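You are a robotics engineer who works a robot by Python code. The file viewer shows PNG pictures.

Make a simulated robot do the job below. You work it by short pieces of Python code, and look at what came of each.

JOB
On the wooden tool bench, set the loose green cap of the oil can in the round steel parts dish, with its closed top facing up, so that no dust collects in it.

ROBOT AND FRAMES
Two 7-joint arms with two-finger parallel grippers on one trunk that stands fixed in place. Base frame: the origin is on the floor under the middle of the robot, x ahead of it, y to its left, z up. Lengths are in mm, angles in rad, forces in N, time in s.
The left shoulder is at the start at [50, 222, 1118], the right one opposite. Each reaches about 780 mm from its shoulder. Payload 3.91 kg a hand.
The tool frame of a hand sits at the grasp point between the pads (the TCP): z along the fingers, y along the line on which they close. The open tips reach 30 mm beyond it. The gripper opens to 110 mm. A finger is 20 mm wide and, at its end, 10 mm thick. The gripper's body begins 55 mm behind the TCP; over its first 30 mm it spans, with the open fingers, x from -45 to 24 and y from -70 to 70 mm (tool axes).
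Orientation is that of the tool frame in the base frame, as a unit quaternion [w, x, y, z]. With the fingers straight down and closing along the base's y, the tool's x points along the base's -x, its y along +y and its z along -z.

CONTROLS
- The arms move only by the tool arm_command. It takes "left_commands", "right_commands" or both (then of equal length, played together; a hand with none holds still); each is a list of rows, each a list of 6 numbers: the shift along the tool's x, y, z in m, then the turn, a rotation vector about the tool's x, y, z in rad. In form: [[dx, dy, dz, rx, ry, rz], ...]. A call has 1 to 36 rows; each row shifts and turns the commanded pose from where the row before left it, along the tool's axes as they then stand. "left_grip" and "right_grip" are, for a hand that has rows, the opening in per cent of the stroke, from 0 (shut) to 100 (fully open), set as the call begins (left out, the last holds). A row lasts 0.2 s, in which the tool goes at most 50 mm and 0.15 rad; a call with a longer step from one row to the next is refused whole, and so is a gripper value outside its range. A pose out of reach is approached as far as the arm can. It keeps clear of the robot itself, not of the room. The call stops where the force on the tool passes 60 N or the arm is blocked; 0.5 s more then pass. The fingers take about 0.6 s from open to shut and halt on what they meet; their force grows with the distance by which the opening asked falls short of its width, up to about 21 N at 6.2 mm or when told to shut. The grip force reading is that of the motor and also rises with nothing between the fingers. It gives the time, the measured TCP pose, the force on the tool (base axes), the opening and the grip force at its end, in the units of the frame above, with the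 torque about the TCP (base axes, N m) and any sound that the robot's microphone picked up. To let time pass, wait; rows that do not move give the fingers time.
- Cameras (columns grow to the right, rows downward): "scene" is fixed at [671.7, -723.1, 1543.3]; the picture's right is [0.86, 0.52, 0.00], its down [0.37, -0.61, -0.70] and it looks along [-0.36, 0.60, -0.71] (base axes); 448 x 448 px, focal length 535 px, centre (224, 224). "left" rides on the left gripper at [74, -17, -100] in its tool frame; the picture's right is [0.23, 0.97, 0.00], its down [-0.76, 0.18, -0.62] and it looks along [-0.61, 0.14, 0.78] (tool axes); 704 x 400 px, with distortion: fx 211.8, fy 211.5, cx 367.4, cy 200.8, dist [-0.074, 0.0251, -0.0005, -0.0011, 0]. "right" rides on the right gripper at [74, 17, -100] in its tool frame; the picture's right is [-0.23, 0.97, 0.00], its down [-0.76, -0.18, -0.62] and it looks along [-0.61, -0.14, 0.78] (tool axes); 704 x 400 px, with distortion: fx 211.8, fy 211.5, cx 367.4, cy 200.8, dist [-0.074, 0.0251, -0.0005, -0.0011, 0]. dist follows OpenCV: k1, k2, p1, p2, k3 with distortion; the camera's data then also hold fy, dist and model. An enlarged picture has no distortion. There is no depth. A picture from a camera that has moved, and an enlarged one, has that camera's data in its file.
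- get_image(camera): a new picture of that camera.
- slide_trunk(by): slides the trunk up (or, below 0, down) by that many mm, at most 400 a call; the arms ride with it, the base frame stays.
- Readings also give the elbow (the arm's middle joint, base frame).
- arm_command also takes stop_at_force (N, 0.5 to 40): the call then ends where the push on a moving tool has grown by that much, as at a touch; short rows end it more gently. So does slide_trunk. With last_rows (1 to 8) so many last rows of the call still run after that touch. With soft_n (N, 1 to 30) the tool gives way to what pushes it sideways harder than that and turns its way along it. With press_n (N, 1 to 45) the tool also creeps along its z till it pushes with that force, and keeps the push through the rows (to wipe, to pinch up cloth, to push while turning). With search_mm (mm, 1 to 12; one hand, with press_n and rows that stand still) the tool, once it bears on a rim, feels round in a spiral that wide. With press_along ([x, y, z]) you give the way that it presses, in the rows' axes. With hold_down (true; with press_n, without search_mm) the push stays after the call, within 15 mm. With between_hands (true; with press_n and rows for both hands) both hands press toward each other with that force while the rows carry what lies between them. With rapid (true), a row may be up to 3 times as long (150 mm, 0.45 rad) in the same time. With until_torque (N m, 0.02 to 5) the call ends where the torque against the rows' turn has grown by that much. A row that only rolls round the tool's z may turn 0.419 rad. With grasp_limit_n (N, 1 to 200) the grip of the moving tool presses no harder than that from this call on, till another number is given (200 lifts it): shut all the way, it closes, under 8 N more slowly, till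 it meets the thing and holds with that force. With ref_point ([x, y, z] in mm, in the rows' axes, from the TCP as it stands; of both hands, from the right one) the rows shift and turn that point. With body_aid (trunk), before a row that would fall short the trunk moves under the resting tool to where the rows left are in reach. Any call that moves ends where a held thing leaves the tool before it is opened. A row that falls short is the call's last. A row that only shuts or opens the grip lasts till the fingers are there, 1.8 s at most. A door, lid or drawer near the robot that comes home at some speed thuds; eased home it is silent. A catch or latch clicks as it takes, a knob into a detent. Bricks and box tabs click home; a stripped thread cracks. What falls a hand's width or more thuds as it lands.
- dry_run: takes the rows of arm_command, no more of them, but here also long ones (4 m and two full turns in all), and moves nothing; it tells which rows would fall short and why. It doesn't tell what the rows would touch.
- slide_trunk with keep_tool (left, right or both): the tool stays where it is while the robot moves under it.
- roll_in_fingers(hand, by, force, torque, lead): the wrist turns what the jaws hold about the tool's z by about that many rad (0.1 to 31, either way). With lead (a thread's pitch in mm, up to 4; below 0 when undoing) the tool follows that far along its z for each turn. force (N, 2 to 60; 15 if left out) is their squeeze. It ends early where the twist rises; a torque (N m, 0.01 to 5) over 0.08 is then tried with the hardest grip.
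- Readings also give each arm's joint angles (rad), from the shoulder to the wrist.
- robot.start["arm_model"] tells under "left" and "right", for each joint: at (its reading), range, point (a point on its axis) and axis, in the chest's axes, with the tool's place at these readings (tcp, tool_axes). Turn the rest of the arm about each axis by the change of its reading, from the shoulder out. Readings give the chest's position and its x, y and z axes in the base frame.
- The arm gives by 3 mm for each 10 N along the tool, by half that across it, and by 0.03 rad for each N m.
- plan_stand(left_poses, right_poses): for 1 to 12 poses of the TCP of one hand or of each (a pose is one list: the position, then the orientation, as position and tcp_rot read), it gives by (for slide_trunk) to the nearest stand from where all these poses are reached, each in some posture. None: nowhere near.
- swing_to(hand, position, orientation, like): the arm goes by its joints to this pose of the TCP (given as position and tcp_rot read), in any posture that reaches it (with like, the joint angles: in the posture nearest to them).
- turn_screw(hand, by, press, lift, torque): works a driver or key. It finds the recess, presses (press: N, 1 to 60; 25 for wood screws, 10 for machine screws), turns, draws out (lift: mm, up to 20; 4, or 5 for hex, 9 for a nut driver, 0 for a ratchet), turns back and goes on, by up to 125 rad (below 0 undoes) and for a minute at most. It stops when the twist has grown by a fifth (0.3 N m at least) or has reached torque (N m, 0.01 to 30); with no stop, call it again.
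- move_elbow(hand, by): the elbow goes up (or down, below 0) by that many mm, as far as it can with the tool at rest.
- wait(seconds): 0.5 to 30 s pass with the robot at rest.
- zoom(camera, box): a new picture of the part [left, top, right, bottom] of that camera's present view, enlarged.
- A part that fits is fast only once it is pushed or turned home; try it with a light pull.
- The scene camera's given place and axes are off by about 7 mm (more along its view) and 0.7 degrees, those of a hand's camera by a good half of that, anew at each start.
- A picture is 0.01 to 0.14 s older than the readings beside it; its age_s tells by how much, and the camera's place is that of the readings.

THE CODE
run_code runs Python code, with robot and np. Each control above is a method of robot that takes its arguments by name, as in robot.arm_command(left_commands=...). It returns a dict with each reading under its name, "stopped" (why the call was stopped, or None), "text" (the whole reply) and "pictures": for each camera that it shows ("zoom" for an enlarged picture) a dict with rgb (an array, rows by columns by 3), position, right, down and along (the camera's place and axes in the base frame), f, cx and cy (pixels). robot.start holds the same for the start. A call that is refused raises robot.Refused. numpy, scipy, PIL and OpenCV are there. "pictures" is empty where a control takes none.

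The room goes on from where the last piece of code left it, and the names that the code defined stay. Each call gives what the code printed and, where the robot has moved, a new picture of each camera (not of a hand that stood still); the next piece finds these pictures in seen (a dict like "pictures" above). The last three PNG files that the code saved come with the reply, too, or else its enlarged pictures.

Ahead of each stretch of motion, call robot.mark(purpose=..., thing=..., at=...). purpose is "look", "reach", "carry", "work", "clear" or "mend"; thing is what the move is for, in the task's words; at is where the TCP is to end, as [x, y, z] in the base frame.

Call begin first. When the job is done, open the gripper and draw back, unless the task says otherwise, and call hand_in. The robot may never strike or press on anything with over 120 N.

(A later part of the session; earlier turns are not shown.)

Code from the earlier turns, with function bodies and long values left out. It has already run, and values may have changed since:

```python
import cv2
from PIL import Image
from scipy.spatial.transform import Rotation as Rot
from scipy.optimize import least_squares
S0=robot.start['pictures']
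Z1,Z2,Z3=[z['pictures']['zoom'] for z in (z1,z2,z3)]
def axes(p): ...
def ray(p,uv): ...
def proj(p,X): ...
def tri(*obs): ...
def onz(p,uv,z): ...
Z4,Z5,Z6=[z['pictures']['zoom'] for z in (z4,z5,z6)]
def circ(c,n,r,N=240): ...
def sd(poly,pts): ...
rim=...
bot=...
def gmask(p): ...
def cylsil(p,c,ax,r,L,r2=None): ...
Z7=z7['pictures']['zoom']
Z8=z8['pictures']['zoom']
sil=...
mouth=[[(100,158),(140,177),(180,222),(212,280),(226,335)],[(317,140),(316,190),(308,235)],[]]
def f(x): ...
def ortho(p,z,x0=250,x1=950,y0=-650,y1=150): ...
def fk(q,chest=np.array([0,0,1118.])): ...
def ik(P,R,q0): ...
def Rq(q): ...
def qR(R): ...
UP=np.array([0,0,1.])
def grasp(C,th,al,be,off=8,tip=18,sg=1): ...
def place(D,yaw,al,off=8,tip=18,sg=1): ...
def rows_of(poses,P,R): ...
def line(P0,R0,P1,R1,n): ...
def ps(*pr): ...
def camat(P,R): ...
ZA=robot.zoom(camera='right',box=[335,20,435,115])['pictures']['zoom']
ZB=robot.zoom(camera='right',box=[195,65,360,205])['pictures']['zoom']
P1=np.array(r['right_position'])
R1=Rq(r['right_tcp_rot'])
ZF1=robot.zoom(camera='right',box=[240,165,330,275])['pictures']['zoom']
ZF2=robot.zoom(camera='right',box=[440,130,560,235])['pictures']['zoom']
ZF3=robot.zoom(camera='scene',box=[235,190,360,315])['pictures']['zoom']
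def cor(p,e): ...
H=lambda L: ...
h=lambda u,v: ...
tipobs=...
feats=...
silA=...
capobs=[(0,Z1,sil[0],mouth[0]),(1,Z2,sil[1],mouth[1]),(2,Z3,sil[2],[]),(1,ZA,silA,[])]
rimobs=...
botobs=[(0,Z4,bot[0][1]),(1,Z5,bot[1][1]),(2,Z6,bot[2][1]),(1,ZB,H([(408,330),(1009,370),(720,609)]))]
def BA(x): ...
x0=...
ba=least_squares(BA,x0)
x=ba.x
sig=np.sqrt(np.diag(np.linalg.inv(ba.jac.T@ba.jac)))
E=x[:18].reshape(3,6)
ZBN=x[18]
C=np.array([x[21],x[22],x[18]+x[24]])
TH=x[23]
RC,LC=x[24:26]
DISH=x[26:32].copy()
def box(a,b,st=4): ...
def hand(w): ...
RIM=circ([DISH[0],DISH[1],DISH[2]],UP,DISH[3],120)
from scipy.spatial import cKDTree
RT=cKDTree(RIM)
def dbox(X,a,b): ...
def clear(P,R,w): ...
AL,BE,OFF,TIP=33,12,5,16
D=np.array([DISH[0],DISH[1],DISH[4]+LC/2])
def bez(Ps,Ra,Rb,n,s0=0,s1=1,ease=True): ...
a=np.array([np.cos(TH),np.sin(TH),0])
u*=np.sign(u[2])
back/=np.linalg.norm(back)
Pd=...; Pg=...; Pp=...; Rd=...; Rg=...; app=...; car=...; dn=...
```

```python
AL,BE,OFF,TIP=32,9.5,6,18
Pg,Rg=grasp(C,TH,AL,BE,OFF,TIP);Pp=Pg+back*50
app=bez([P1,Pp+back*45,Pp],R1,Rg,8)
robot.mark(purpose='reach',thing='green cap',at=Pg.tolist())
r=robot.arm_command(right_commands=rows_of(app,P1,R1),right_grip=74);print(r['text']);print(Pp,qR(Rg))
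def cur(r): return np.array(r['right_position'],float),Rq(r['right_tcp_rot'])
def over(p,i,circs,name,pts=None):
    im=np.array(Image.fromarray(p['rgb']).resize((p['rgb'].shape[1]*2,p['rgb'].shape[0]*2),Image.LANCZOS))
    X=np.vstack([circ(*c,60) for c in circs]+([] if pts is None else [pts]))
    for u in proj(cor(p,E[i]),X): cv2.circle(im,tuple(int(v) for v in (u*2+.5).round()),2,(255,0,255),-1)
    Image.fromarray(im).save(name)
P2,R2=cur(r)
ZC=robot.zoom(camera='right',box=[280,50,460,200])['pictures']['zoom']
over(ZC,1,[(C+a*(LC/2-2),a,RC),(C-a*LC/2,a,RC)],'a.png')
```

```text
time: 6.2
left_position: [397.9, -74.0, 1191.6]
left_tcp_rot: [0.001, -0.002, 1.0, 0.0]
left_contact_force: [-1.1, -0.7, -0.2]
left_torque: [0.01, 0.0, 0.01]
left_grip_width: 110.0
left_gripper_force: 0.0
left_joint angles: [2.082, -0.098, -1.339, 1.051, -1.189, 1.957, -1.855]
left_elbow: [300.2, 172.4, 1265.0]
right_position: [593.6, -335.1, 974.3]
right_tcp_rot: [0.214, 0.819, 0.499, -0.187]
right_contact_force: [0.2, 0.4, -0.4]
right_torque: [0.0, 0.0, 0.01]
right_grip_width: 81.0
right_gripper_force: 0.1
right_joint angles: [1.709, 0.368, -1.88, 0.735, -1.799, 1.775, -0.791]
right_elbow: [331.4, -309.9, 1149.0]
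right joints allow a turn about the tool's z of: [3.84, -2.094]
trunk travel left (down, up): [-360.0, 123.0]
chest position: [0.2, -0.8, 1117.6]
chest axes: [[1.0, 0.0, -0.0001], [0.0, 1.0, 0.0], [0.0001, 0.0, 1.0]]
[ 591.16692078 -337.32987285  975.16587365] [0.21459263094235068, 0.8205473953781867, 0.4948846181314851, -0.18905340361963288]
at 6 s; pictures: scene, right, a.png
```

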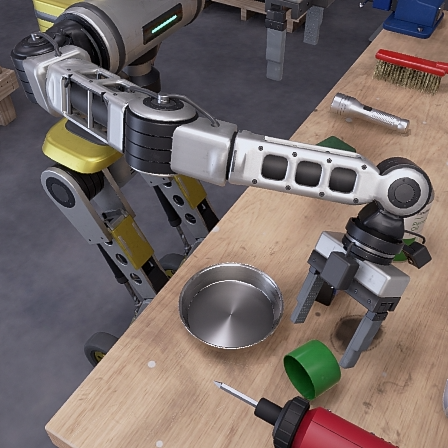

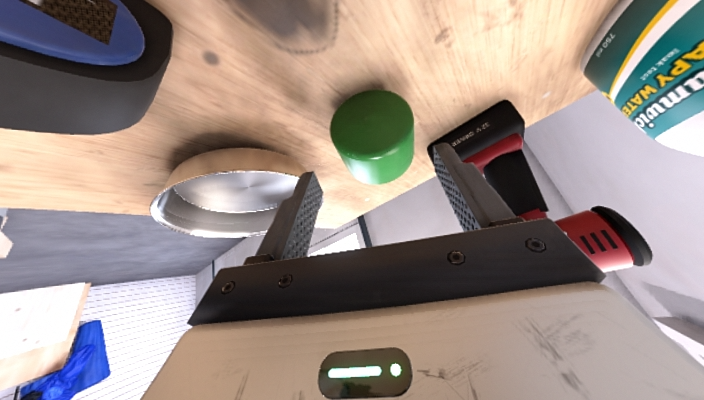

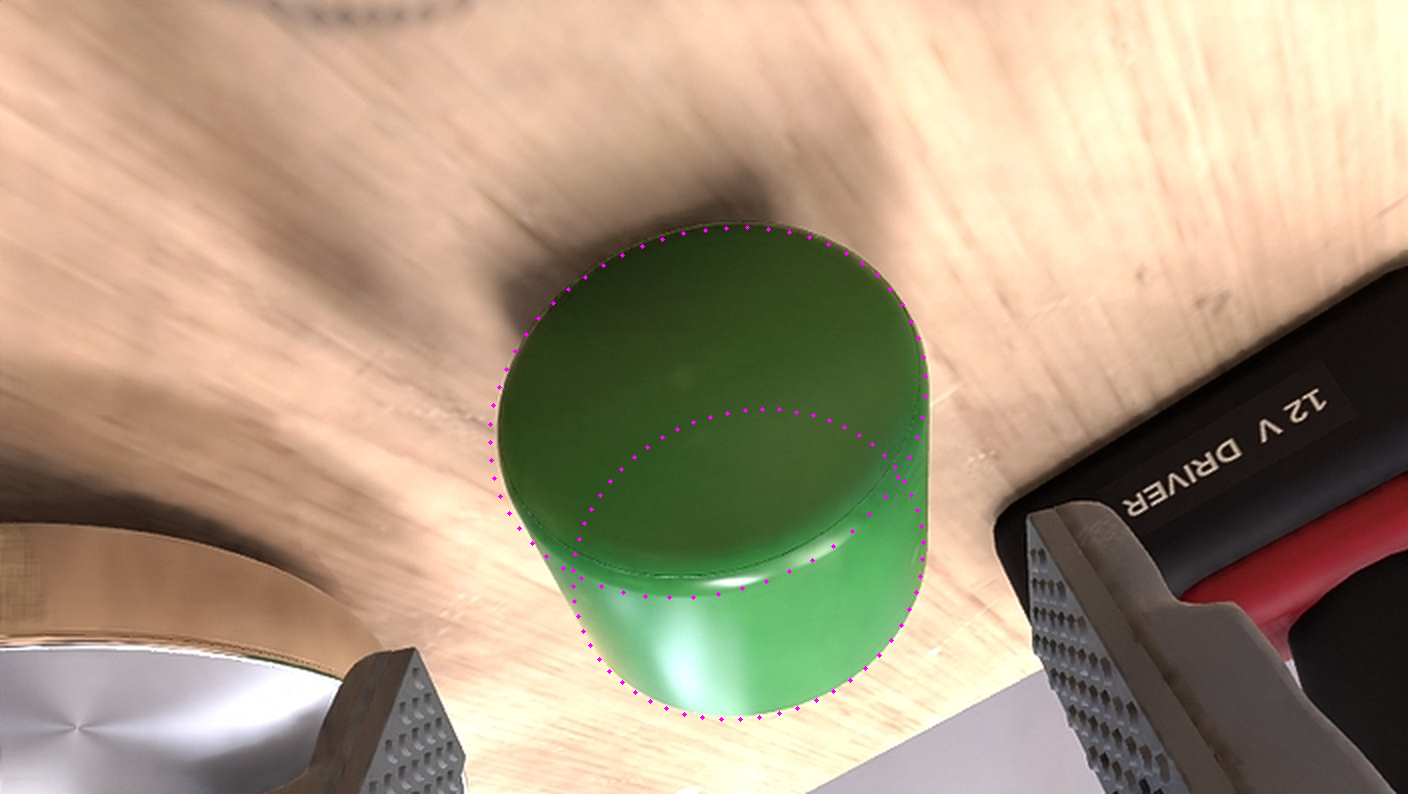

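```python
r=robot.arm_command(right_commands=rows_of(line(P2,R2,Pg,Rg,6),P2,R2),stop_at_force=6)
P3,R3=cur(r);print(r['stopped'],P3,Pg,R3.T@(C+OFF*a-P3),R3.T@a,r['right_contact_force'])
if not r['stopped'] and np.linalg.norm(P3-Pg)<3:
    r=robot.arm_command(right_commands=[[0]*6],right_grip=0,grasp_limit_n=12);print(r['text'])
P3,R3=cur(r)
ZD=robot.zoom(camera='scene',box=[250,290,380,420])['pictures']['zoom']
over(ZD,0,[(C+a*(LC/2-2),a,RC),(C-a*LC/2,a,RC)],'b.png')
ZC=robot.zoom(camera='right',box=[290,100,470,250])['pictures']['zoom']
over(ZC,1,[(C+a*(LC/2-2),a,RC),(C-a*LC/2,a,RC)],'a.png')
```

```text
None [ 593.4 -356.3  929.3] [ 594.17501602 -354.41682817  928.27251249] [ 2.18376134 -0.2373145  17.7771077 ] [ 0.85013599  0.00059133 -0.52656286] [-0.6, 0.7, -0.6]
time: 9.9
left_position: [397.8, -74.0, 1191.7]
left_tcp_rot: [0.001, -0.002, 1.0, 0.0]
left_contact_force: [0.6, 0.3, 1.1]
left_mean force: [-0.37, -0.04, 0.18]
left_torque: [0.01, -0.02, 0.03]
left_grip_width: 110.0
left_gripper_force: 0.0
left_joint angles: [2.082, -0.098, -1.339, 1.051, -1.189, 1.957, -1.855]
left_elbow: [300.2, 172.4, 1265.0]
right_position: [593.4, -356.4, 929.7]
right_tcp_rot: [0.213, 0.82, 0.495, -0.191]
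right_contact_force: [-0.2, -0.1, -0.3]
right_mean force: [-0.15, -0.06, 0.26]
right_torque: [-0.01, 0.03, 0.03]
right_grip_width: 65.4
right_gripper_force: 10.5
right_joint angles: [1.627, 0.382, -1.894, 0.691, -1.817, 1.691, -0.796]
right_elbow: [331.6, -313.4, 1126.3]
right joints allow a turn about the tool's z of: [3.84, -2.094]
trunk travel left (down, up): [-360.0, 123.0]
chest position: [0.1, -0.8, 1117.6]
chest axes: [[1.0, 0.0, 0.0], [0.0, 1.0, 0.0], [0.0, 0.0, 1.0]]
at 10 s; pictures: scene, right, b.png, a.png
```

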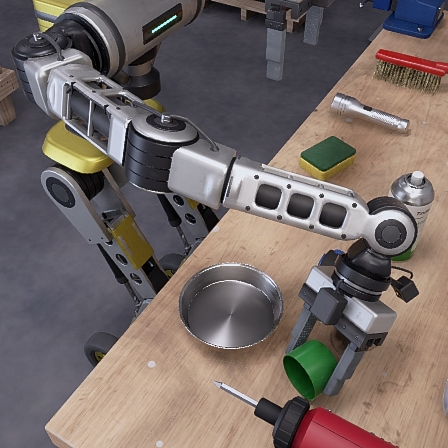

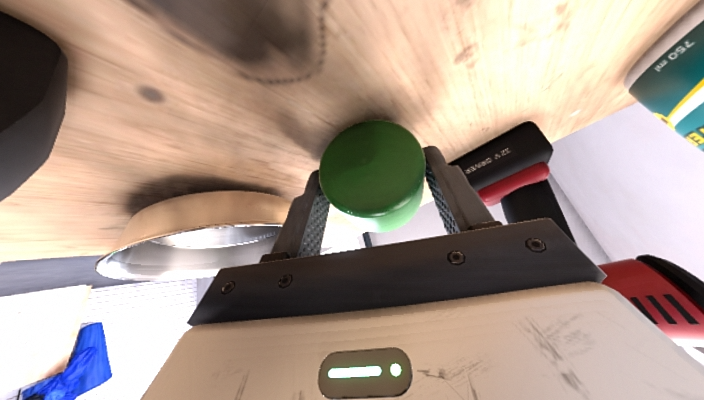

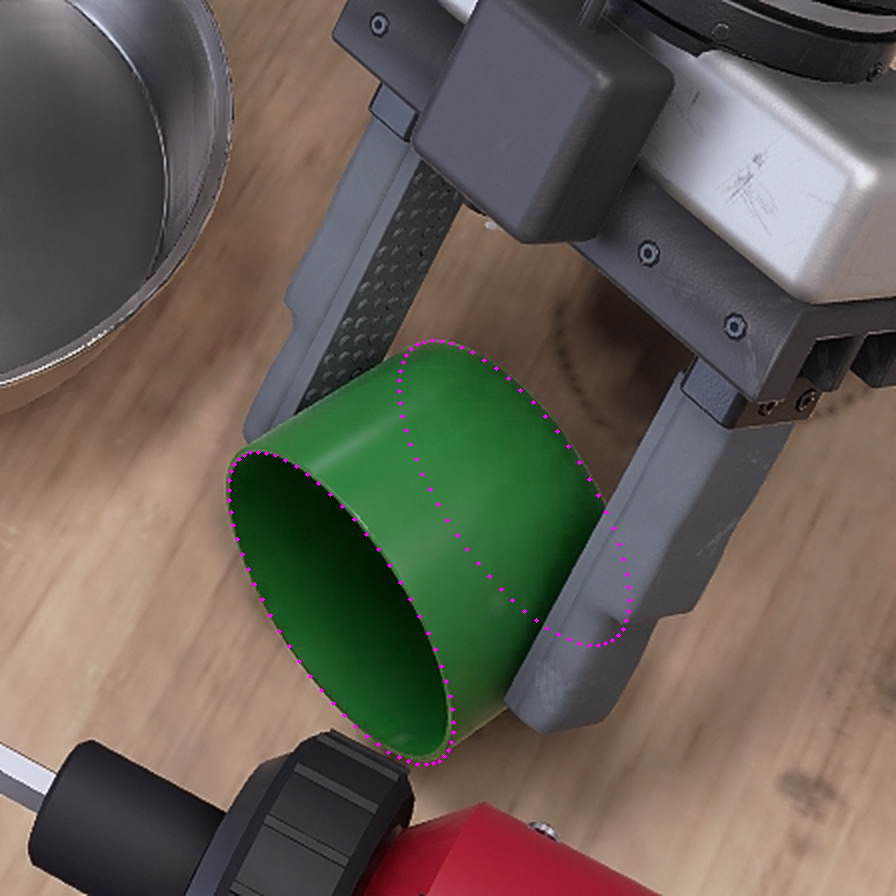

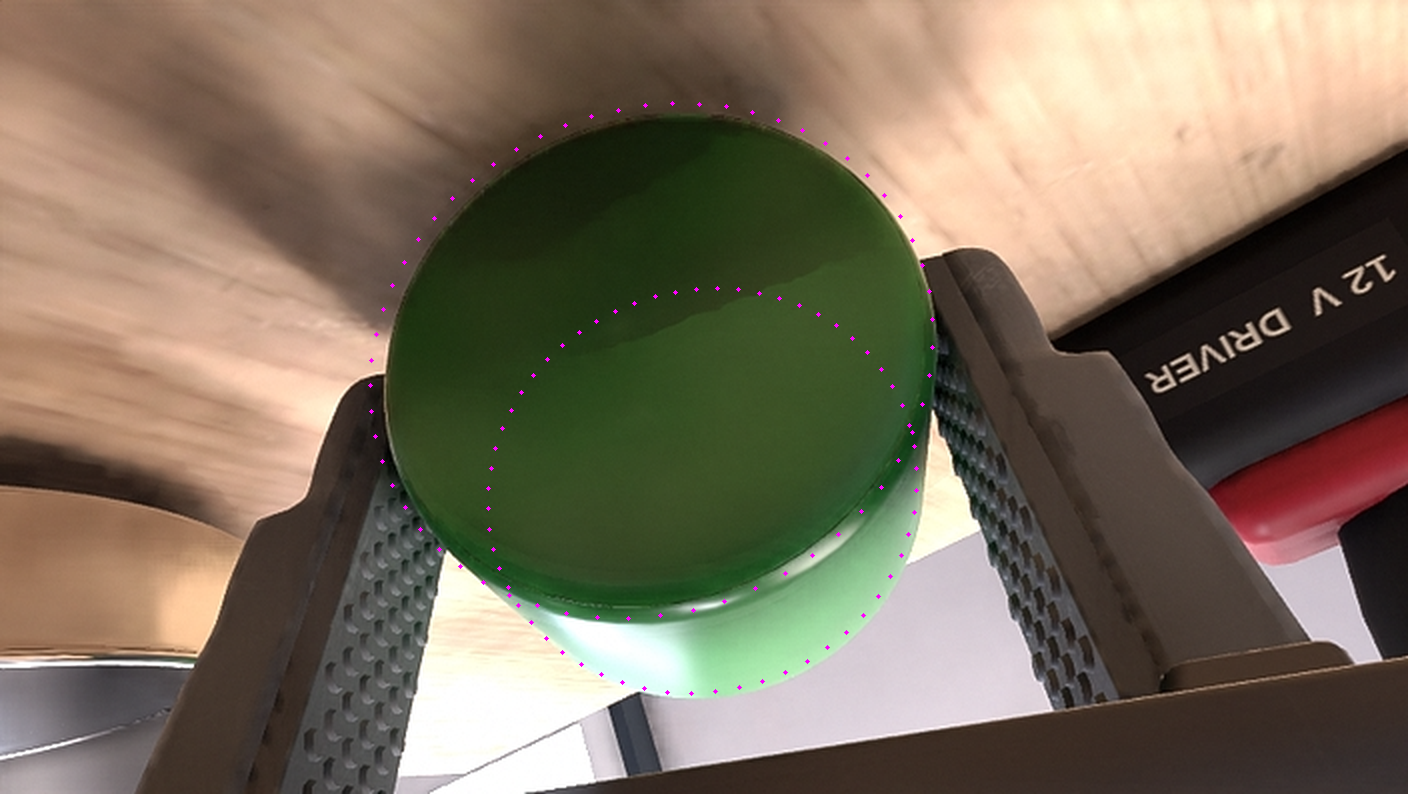

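```python
Ct=R3.T@(C-P3);At=R3.T@a;print(Ct,At)
YAW=55;hd=np.array([np.cos(np.radians(YAW)),np.sin(np.radians(YAW)),0])
_,Rd=place(D,YAW,np.degrees(np.arctan2(-At[2],At[0])));Pd=D-4*hd-Rd@Ct;print(Pd,Rd@At)
car=bez([P3,P3+UP*110-[15,0,0],Pd+UP*135,Pd+UP*25],R3,Rd,20,0.1,0.9)
rows=rows_of(car,P3,R3);print(np.linalg.norm(np.array(rows)[:,:3],axis=1).max(),np.linalg.norm(np.array(rows)[:,3:],axis=1).max())
print(robot.dry_run(right_commands=rows_of(car+[(Pd,Rd)],P3,R3))['text'])
capT=np.vstack([circ(Ct+At*s,At,RC,60) for s in np.linspace(-LC/2,LC/2,8)])
q=np.array(r['right_joint angles'])
for p,rr in car:
    c=clear(p,rr,66);q,e=ik(p,rr,q)
    print(p.round(),{k:min(c[j][k] for j in c) for k in c['fing']},'cap-rim',round(RT.query(p+capT@rr.T)[0].min()),fk(q)[2][[3,5]].round().tolist())
```

```text
[-2.51405874 -0.28739028 21.23405965] [ 0.84710592 -0.00042355 -0.53142393]
[ 437.72303583 -354.98832707  928.62782167] [-0.00034695  0.00024294  0.99999991]
0.014986383120817577 0.12233232932191647
every row is in reach
[ 592. -356.  939.] {'bench': 21, 'rim': 22, 'tape': 28, 'drill': 77, 'can': 80, 'back': 54} cap-rim 33 [[332.0, -318.0, 1132.0], [611.0, -254.0, 1098.0]]
[ 589. -356.  950.] {'bench': 31, 'rim': 22, 'tape': 39, 'drill': 77, 'can': 86, 'back': 57} cap-rim 31 [[330.0, -323.0, 1139.0], [608.0, -254.0, 1109.0]]
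[ 585. -356.  962.] {'bench': 43, 'rim': 22, 'tape': 53, 'drill': 78, 'can': 95, 'back': 62} cap-rim 30 [[323.0, -339.0, 1148.0], [600.0, -262.0, 1126.0]]
[ 579. -356.  974.] {'bench': 55, 'rim': 24, 'tape': 66, 'drill': 77, 'can': 100, 'back': 71} cap-rim 29 [[313.0, -358.0, 1156.0], [589.0, -274.0, 1144.0]]
[ 571. -356.  986.] {'bench': 67, 'rim': 29, 'tape': 81, 'drill': 70, 'can': 109, 'back': 82} cap-rim 29 [[301.0, -378.0, 1162.0], [575.0, -287.0, 1163.0]]
[ 561. -356.  997.] {'bench': 78, 'rim': 37, 'tape': 89, 'drill': 64, 'can': 124, 'back': 95} cap-rim 30 [[285.0, -399.0, 1165.0], [557.0, -303.0, 1179.0]]
[ 550. -356. 1007.] {'bench': 89, 'rim': 48, 'tape': 92, 'drill': 57, 'can': 136, 'back': 109} cap-rim 31 [[268.0, -421.0, 1166.0], [537.0, -321.0, 1193.0]]
[ 537. -356. 1015.] {'bench': 98, 'rim': 58, 'tape': 93, 'drill': 51, 'can': 148, 'back': 125} cap-rim 34 [[248.0, -441.0, 1163.0], [515.0, -341.0, 1203.0]]
[ 524. -356. 1021.] {'bench': 103, 'rim': 68, 'tape': 96, 'drill': 52, 'can': 164, 'back': 144} cap-rim 38 [[226.0, -460.0, 1158.0], [492.0, -361.0, 1208.0]]
[ 510. -356. 1024.] {'bench': 107, 'rim': 77, 'tape': 100, 'drill': 59, 'can': 182, 'back': 163} cap-rim 43 [[202.0, -477.0, 1151.0], [469.0, -381.0, 1208.0]]
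[ 496. -356. 1025.] {'bench': 108, 'rim': 76, 'tape': 105, 'drill': 59, 'can': 201, 'back': 182} cap-rim 47 [[177.0, -491.0, 1143.0], [445.0, -401.0, 1202.0]]
[ 483. -355. 1023.] {'bench': 108, 'rim': 73, 'tape': 110, 'drill': 57, 'can': 220, 'back': 201} cap-rim 50 [[152.0, -502.0, 1136.0], [423.0, -420.0, 1192.0]]
[ 471. -355. 1019.] {'bench': 105, 'rim': 69, 'tape': 114, 'drill': 59, 'can': 231, 'back': 219} cap-rim 52 [[128.0, -510.0, 1129.0], [403.0, -437.0, 1177.0]]
[ 461. -355. 1013.] {'bench': 100, 'rim': 64, 'tape': 118, 'drill': 66, 'can': 234, 'back': 232} cap-rim 53 [[107.0, -515.0, 1124.0], [386.0, -451.0, 1159.0]]
[ 453. -355. 1004.] {'bench': 94, 'rim': 58, 'tape': 121, 'drill': 73, 'can': 237, 'back': 240} cap-rim 52 [[89.0, -518.0, 1120.0], [372.0, -464.0, 1138.0]]
[ 447. -355.  995.] {'bench': 86, 'rim': 52, 'tape': 120, 'drill': 78, 'can': 240, 'back': 246} cap-rim 49 [[76.0, -519.0, 1118.0], [361.0, -474.0, 1116.0]]
[ 442. -355.  984.] {'bench': 77, 'rim': 46, 'tape': 118, 'drill': 82, 'can': 241, 'back': 250} cap-rim 46 [[67.0, -520.0, 1116.0], [352.0, -481.0, 1094.0]]
[ 439. -355.  973.] {'bench': 68, 'rim': 40, 'tape': 117, 'drill': 84, 'can': 242, 'back': 253} cap-rim 42 [[63.0, -520.0, 1115.0], [347.0, -487.0, 1074.0]]
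[ 438. -355.  963.] {'bench': 57, 'rim': 35, 'tape': 117, 'drill': 85, 'can': 243, 'back': 254} cap-rim 39 [[64.0, -520.0, 1115.0], [346.0, -487.0, 1064.0]]
[ 438. -355.  954.] {'bench': 48, 'rim': 28, 'tape': 117, 'drill': 87, 'can': 243, 'back': 254} cap-rim 39 [[65.0, -520.0, 1114.0], [345.0, -487.0, 1055.0]]
at 10 s; pictures: scene
```

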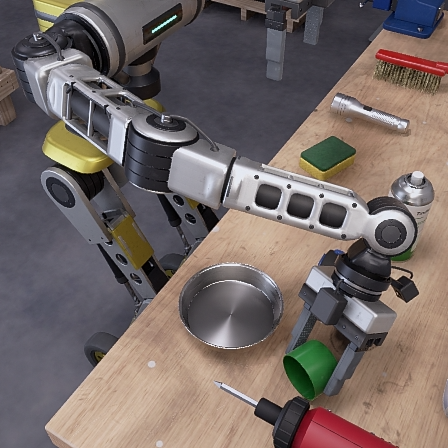

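```python
robot.mark(purpose='carry',thing='green cap',at=Pd.tolist())
r=robot.arm_command(right_commands=rows);print(r['text'])
P4,R4=cur(r);c4=P4+R4@Ct;a4=R4@At;print(c4,a4)
cs=[(c4+a4*(LC/2-2),a4,RC),(c4-a4*LC/2,a4,RC),(DISH[:3],UP,DISH[3]),([DISH[0],DISH[1],DISH[4]],UP,DISH[5])]
ZD=robot.zoom(camera='scene',box=[160,230,310,380])['pictures']['zoom'];over(ZD,0,cs,'b.png')
ZC2=robot.zoom(camera='right',box=[290,100,470,250])['pictures']['zoom'];over(ZC2,1,cs,'a.png')
```

```text
time: 14.4
left_position: [398.0, -74.0, 1191.6]
left_tcp_rot: [0.001, -0.002, 1.0, 0.0]
left_contact_force: [-0.5, -1.0, 0.4]
left_torque: [-0.04, 0.0, -0.02]
left_grip_width: 110.0
left_gripper_force: 0.1
left_joint angles: [2.082, -0.098, -1.339, 1.051, -1.189, 1.957, -1.855]
left_elbow: [300.2, 172.4, 1265.0]
right_position: [437.9, -352.9, 951.2]
right_tcp_rot: [-0.221, 0.777, 0.404, 0.43]
right_contact_force: [0.0, -0.3, -0.2]
right_torque: [0.0, 0.01, -0.04]
right_grip_width: 65.3
right_gripper_force: 10.3
right_joint angles: [1.393, 1.59, -1.606, 1.782, -0.639, 0.778, -1.281]
right_elbow: [65.9, -521.4, 1115.2]
right joints allow a turn about the tool's z of: [4.189, -1.571]
trunk travel left (down, up): [-360.0, 123.0]
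chest position: [0.2, -0.8, 1117.6]
chest axes: [[1.0, 0.0, -0.0001], [0.0, 1.0, 0.0], [0.0001, 0.0, 1.0]]
[ 447.29039311 -339.17419928  937.75711022] [-0.00265259  0.00392024  0.9999888 ]
at 14 s; pictures: scene, right, b.png, a.png
```

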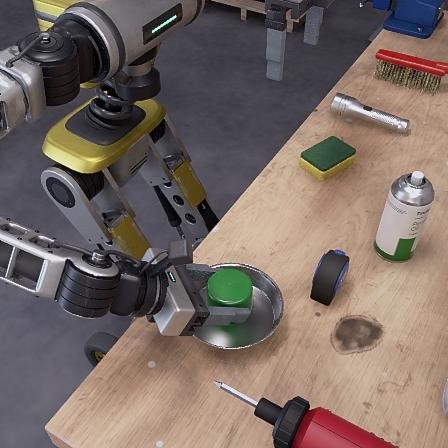

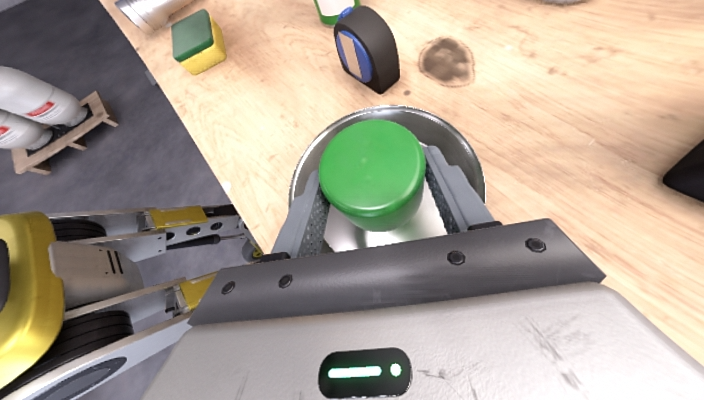

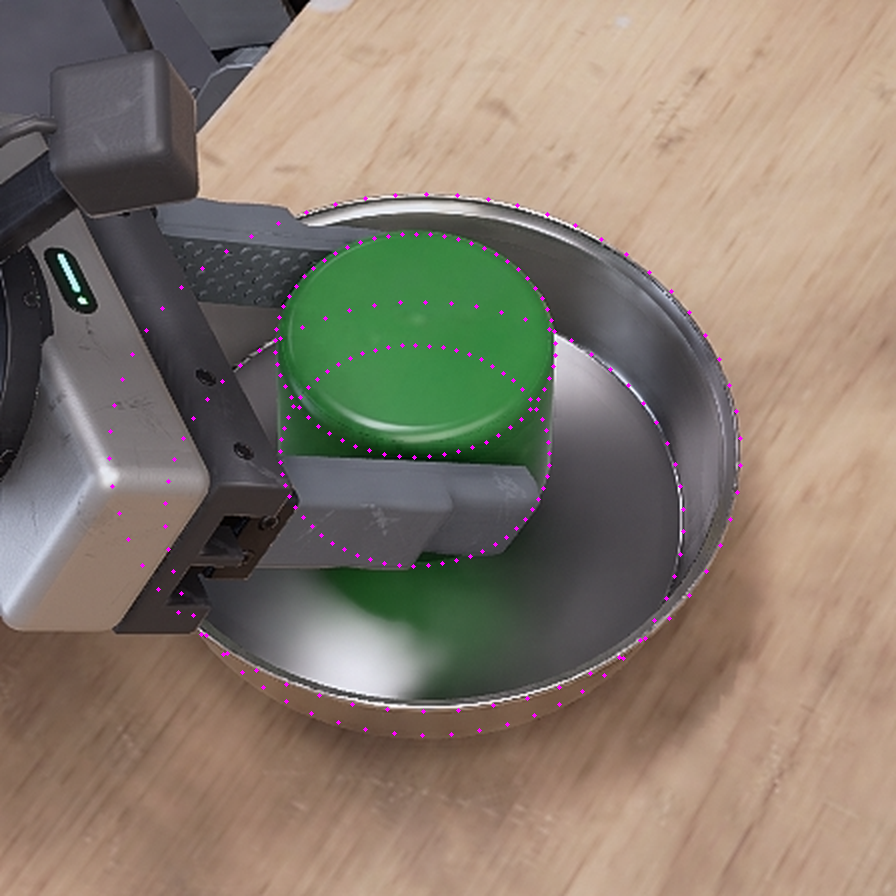

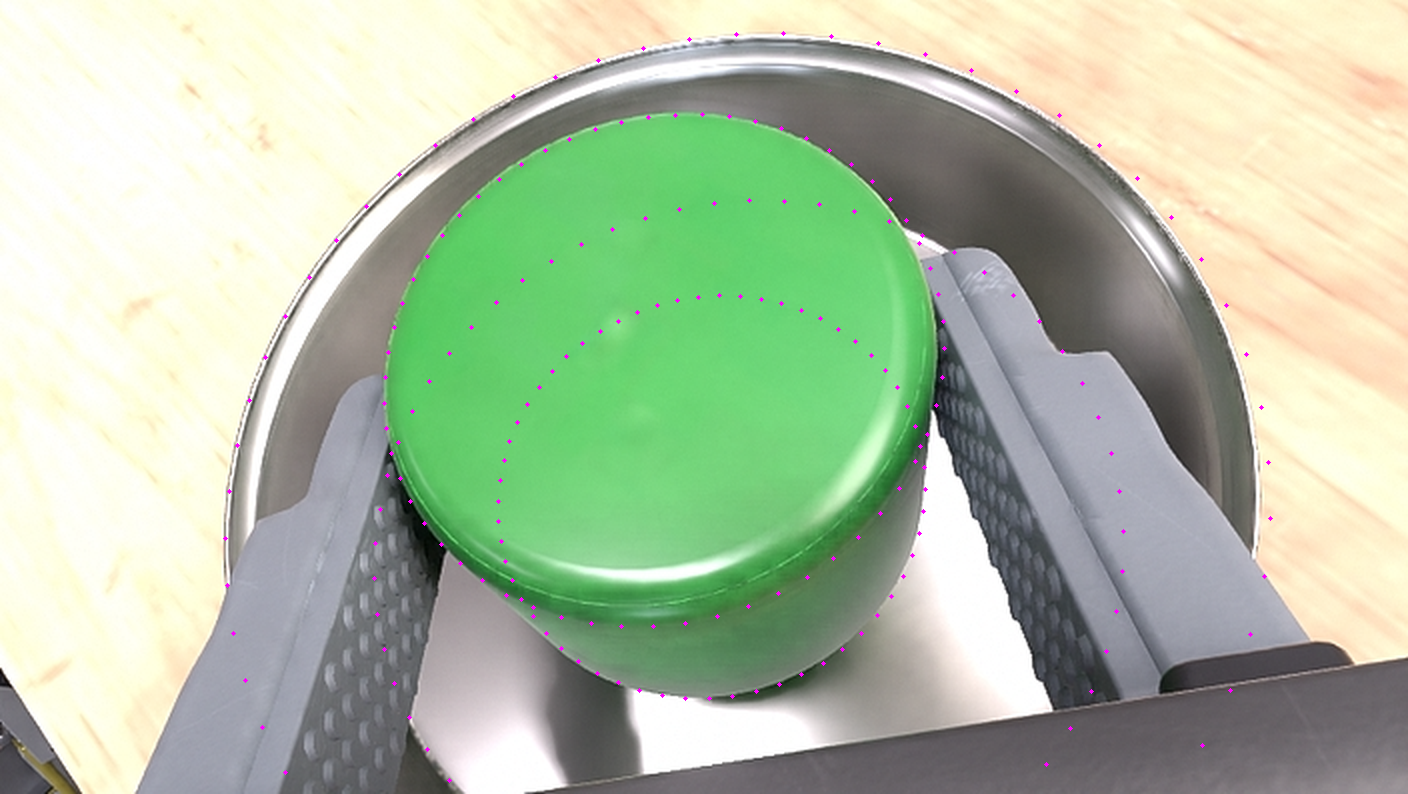

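```python
dz=np.cumsum([5,5,4,3,2,1.5,1.5,1,1,1,1,1])
poses=[(P4-UP*d-hd*2*min(1,d/14),R4) for d in dz]
r=robot.arm_command(right_commands=rows_of(poses,P4,R4),stop_at_force=3);print(r['stopped']);print({k:v for k,v in r.items() if k.startswith('right') or 'sound' in k})
P5,R5=cur(r);c5=P5+R5@Ct;a5=R5@At;print(c5,a5,'mouth z',c5[2]-LC/2,clear(P5,R5,78))
cs=[(c5+a5*(LC/2-2),a5,RC),(c5-a5*LC/2,a5,RC),(DISH[:3],UP,DISH[3])]
ZD=robot.zoom(camera='scene',box=[160,230,310,380])['pictures']['zoom'];over(ZD,0,cs,'b.png')
ZC2=robot.zoom(camera='right',box=[290,100,470,250])['pictures']['zoom'];over(ZC2,1,cs,'a.png')
```

```text
stopped in row 11 (right hand): the force on the tool changed by as much as was asked; the commanded pose now lies on the row's line, as far along as the tool got
{'right_position': [434.5, -355.9, 929.5], 'right_tcp_rot': [-0.221, 0.777, 0.404, 0.43], 'right_contact_force': [0.3, -0.1, -0.2], 'right_torque': [0.02, 0.01, -0.02], 'right_grip_width': 65.3, 'right_gripper_force': 10.5, 'right_joint angles': [1.349, 1.578, -1.635, 1.765, -0.586, 0.742, -1.37], 'right_elbow': [69.2, -522.4, 1113.3], "right joints allow a turn about the tool's z of": [4.363, -1.571]}
[ 443.89039311 -342.17419928  916.05711022] [-0.00265259  0.00392024  0.9999888 ] mouth z 893.7847812564082 {'fing': {'bench': 24, 'rim': 7, 'tape': 120, 'drill': 125, 'can': 246, 'back': 253}, 'body': {'bench': 39, 'rim': 16, 'tape': 185, 'drill': 96, 'can': 310, 'back': 273}, 'cam': {'bench': 138, 'rim': 97, 'tape': 195, 'drill': 112, 'can': 289, 'back': 281}}
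at 17 s; pictures: scene, right, b.png, a.png
```

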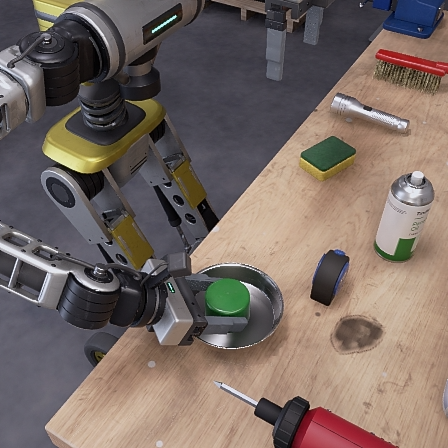

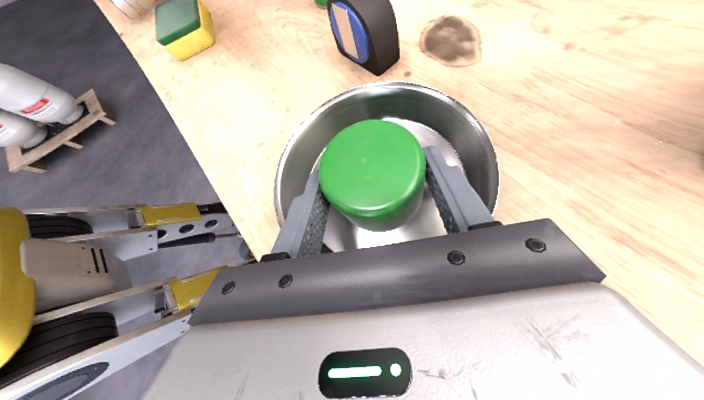

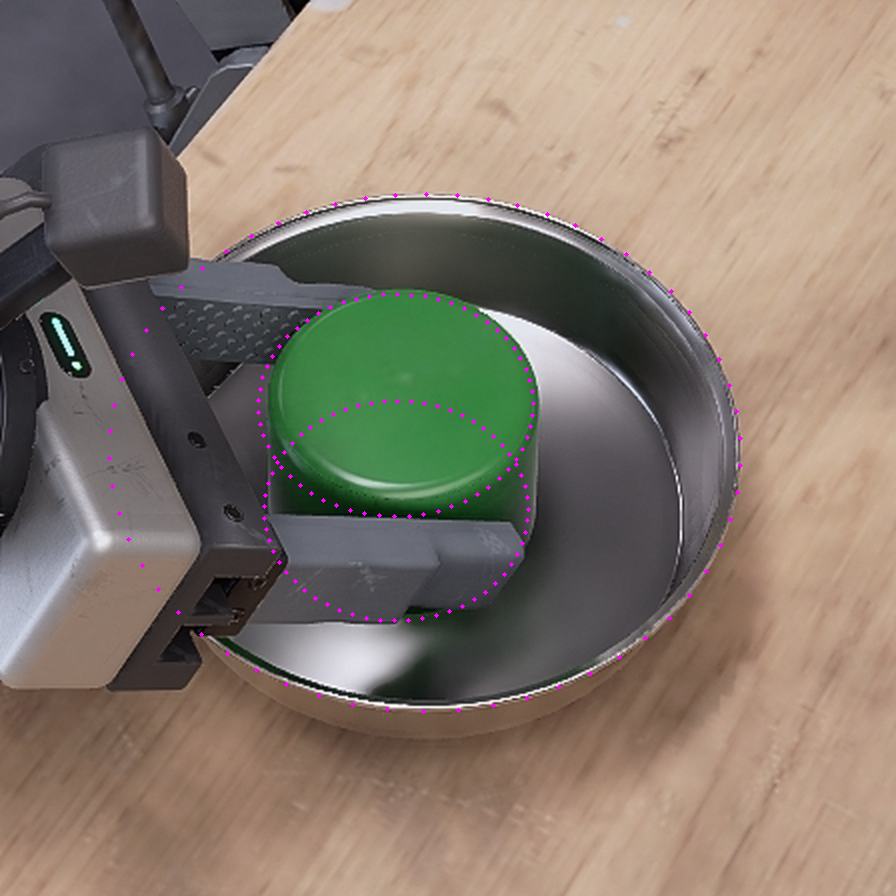

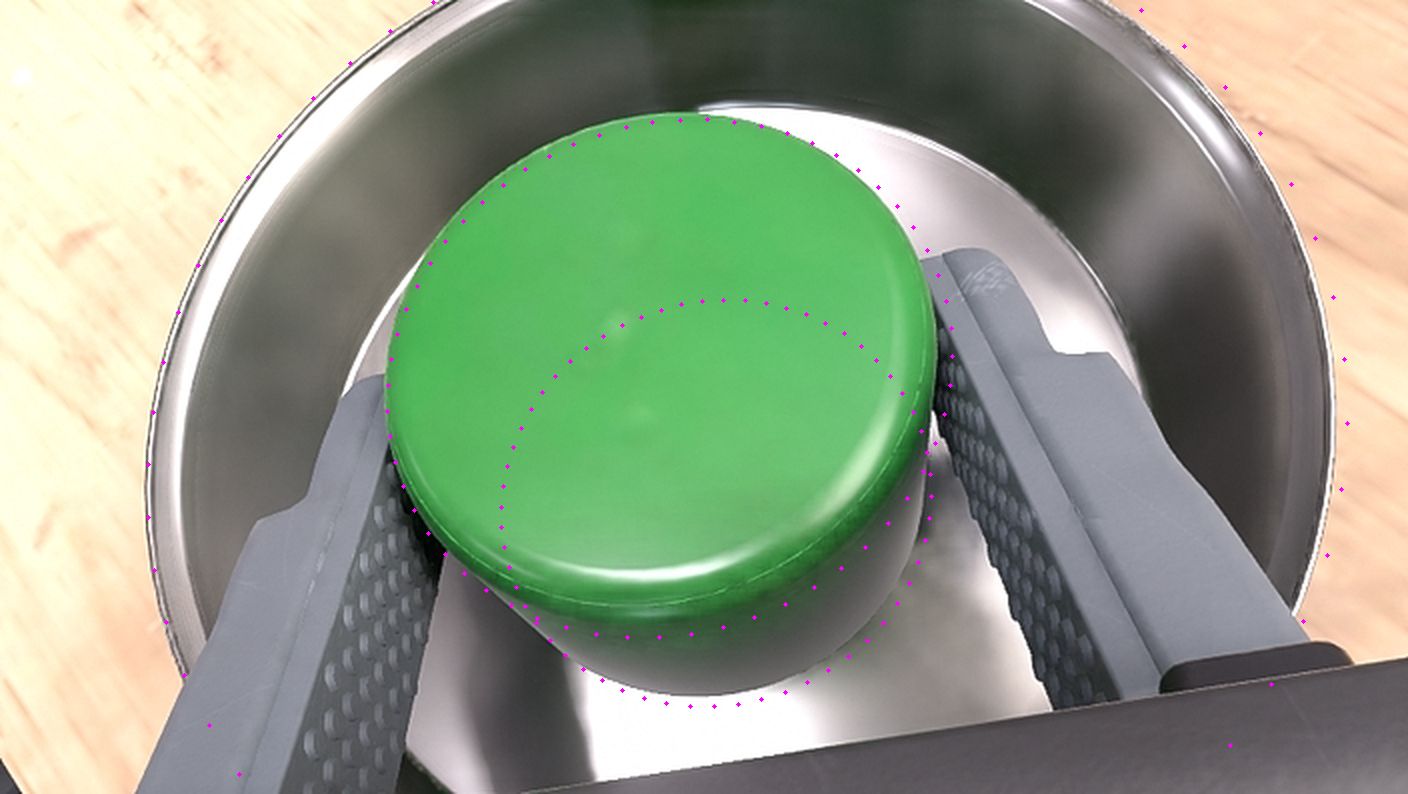

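```python
Pe=P5+UP*120-hd*55
ret=rows_of(bez([P5,P5+UP*60-hd*10,Pe],R5,R5,7),P5,R5)
d=robot.dry_run(right_commands=ret)['text'];print(d)
if 'every row' in d:
    robot.mark(purpose='clear',thing='green cap',at=Pe.tolist())
    r=robot.arm_command(right_commands=[[0]*6],right_grip=72);print(r['stopped'],r['right_grip_width'],r['right_contact_force'],r['right_position'])
    if r['right_grip_width']>75:
        r=robot.arm_command(right_commands=ret);print(r['text'])
ZD=robot.zoom(camera='scene',box=[160,230,310,380])['pictures']['zoom'];over(ZD,0,cs,'b.png')
sc=robot.get_image(camera='scene')['pictures']['scene']
Image.fromarray(np.hstack([S0['scene']['rgb'],sc['rgb']])).save('a.png')
```

```text
every row is in reach
None 79.4 [0.2, 0.4, 0.2] [434.4, -355.9, 929.5]
time: 19.6
left_position: [397.9, -74.0, 1191.6]
left_tcp_rot: [0.001, -0.002, 1.0, 0.0]
left_contact_force: [0.2, -0.1, -0.3]
left_torque: [0.0, 0.0, -0.01]
left_grip_width: 110.0
left_gripper_force: 0.0
left_joint angles: [2.082, -0.098, -1.339, 1.051, -1.189, 1.957, -1.855]
left_elbow: [300.2, 172.4, 1265.0]
right_position: [402.9, -401.2, 1050.7]
right_tcp_rot: [-0.221, 0.777, 0.404, 0.43]
right_contact_force: [0.3, 0.1, -0.7]
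right_torque: [0.0, -0.01, 0.0]
right_grip_width: 79.4
right_gripper_force: 0.2
right_joint angles: [1.471, 1.73, -1.374, 1.752, -0.675, 1.096, -1.11]
right_elbow: [23.0, -520.1, 1124.8]
right joints allow a turn about the tool's z of: [4.189, -1.92]
trunk travel left (down, up): [-359.0, 123.0]
chest position: [0.2, -0.8, 1117.6]
chest axes: [[1.0, 0.0, -0.0001], [0.0, 1.0, 0.0], [0.0001, 0.0, 1.0]]
at 20 s; pictures: scene, right, b.png, a.png
```

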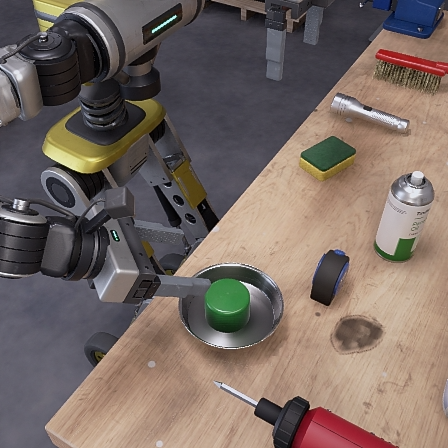

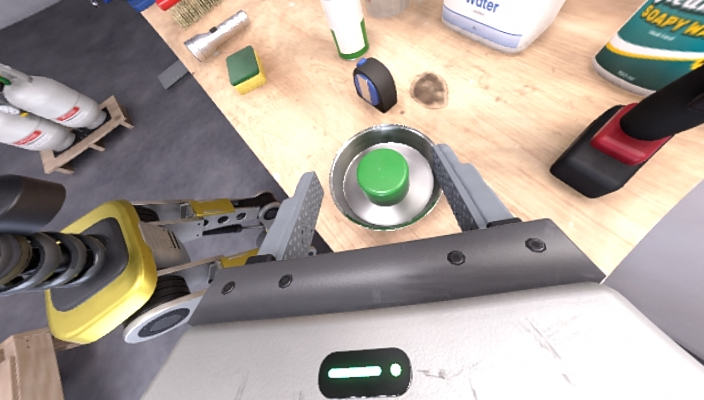

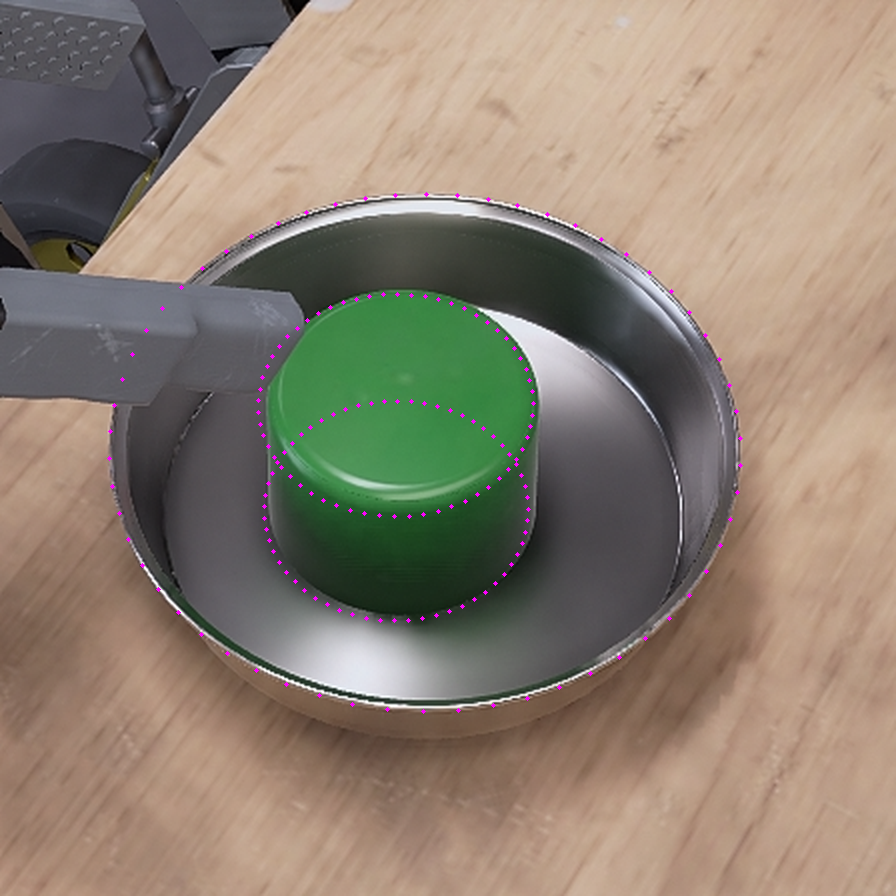

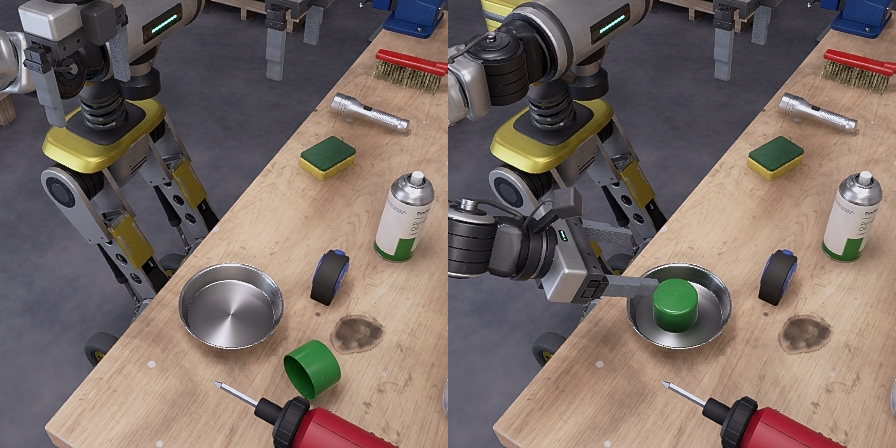

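Request:
hand_in()

```text
Handed in.
```

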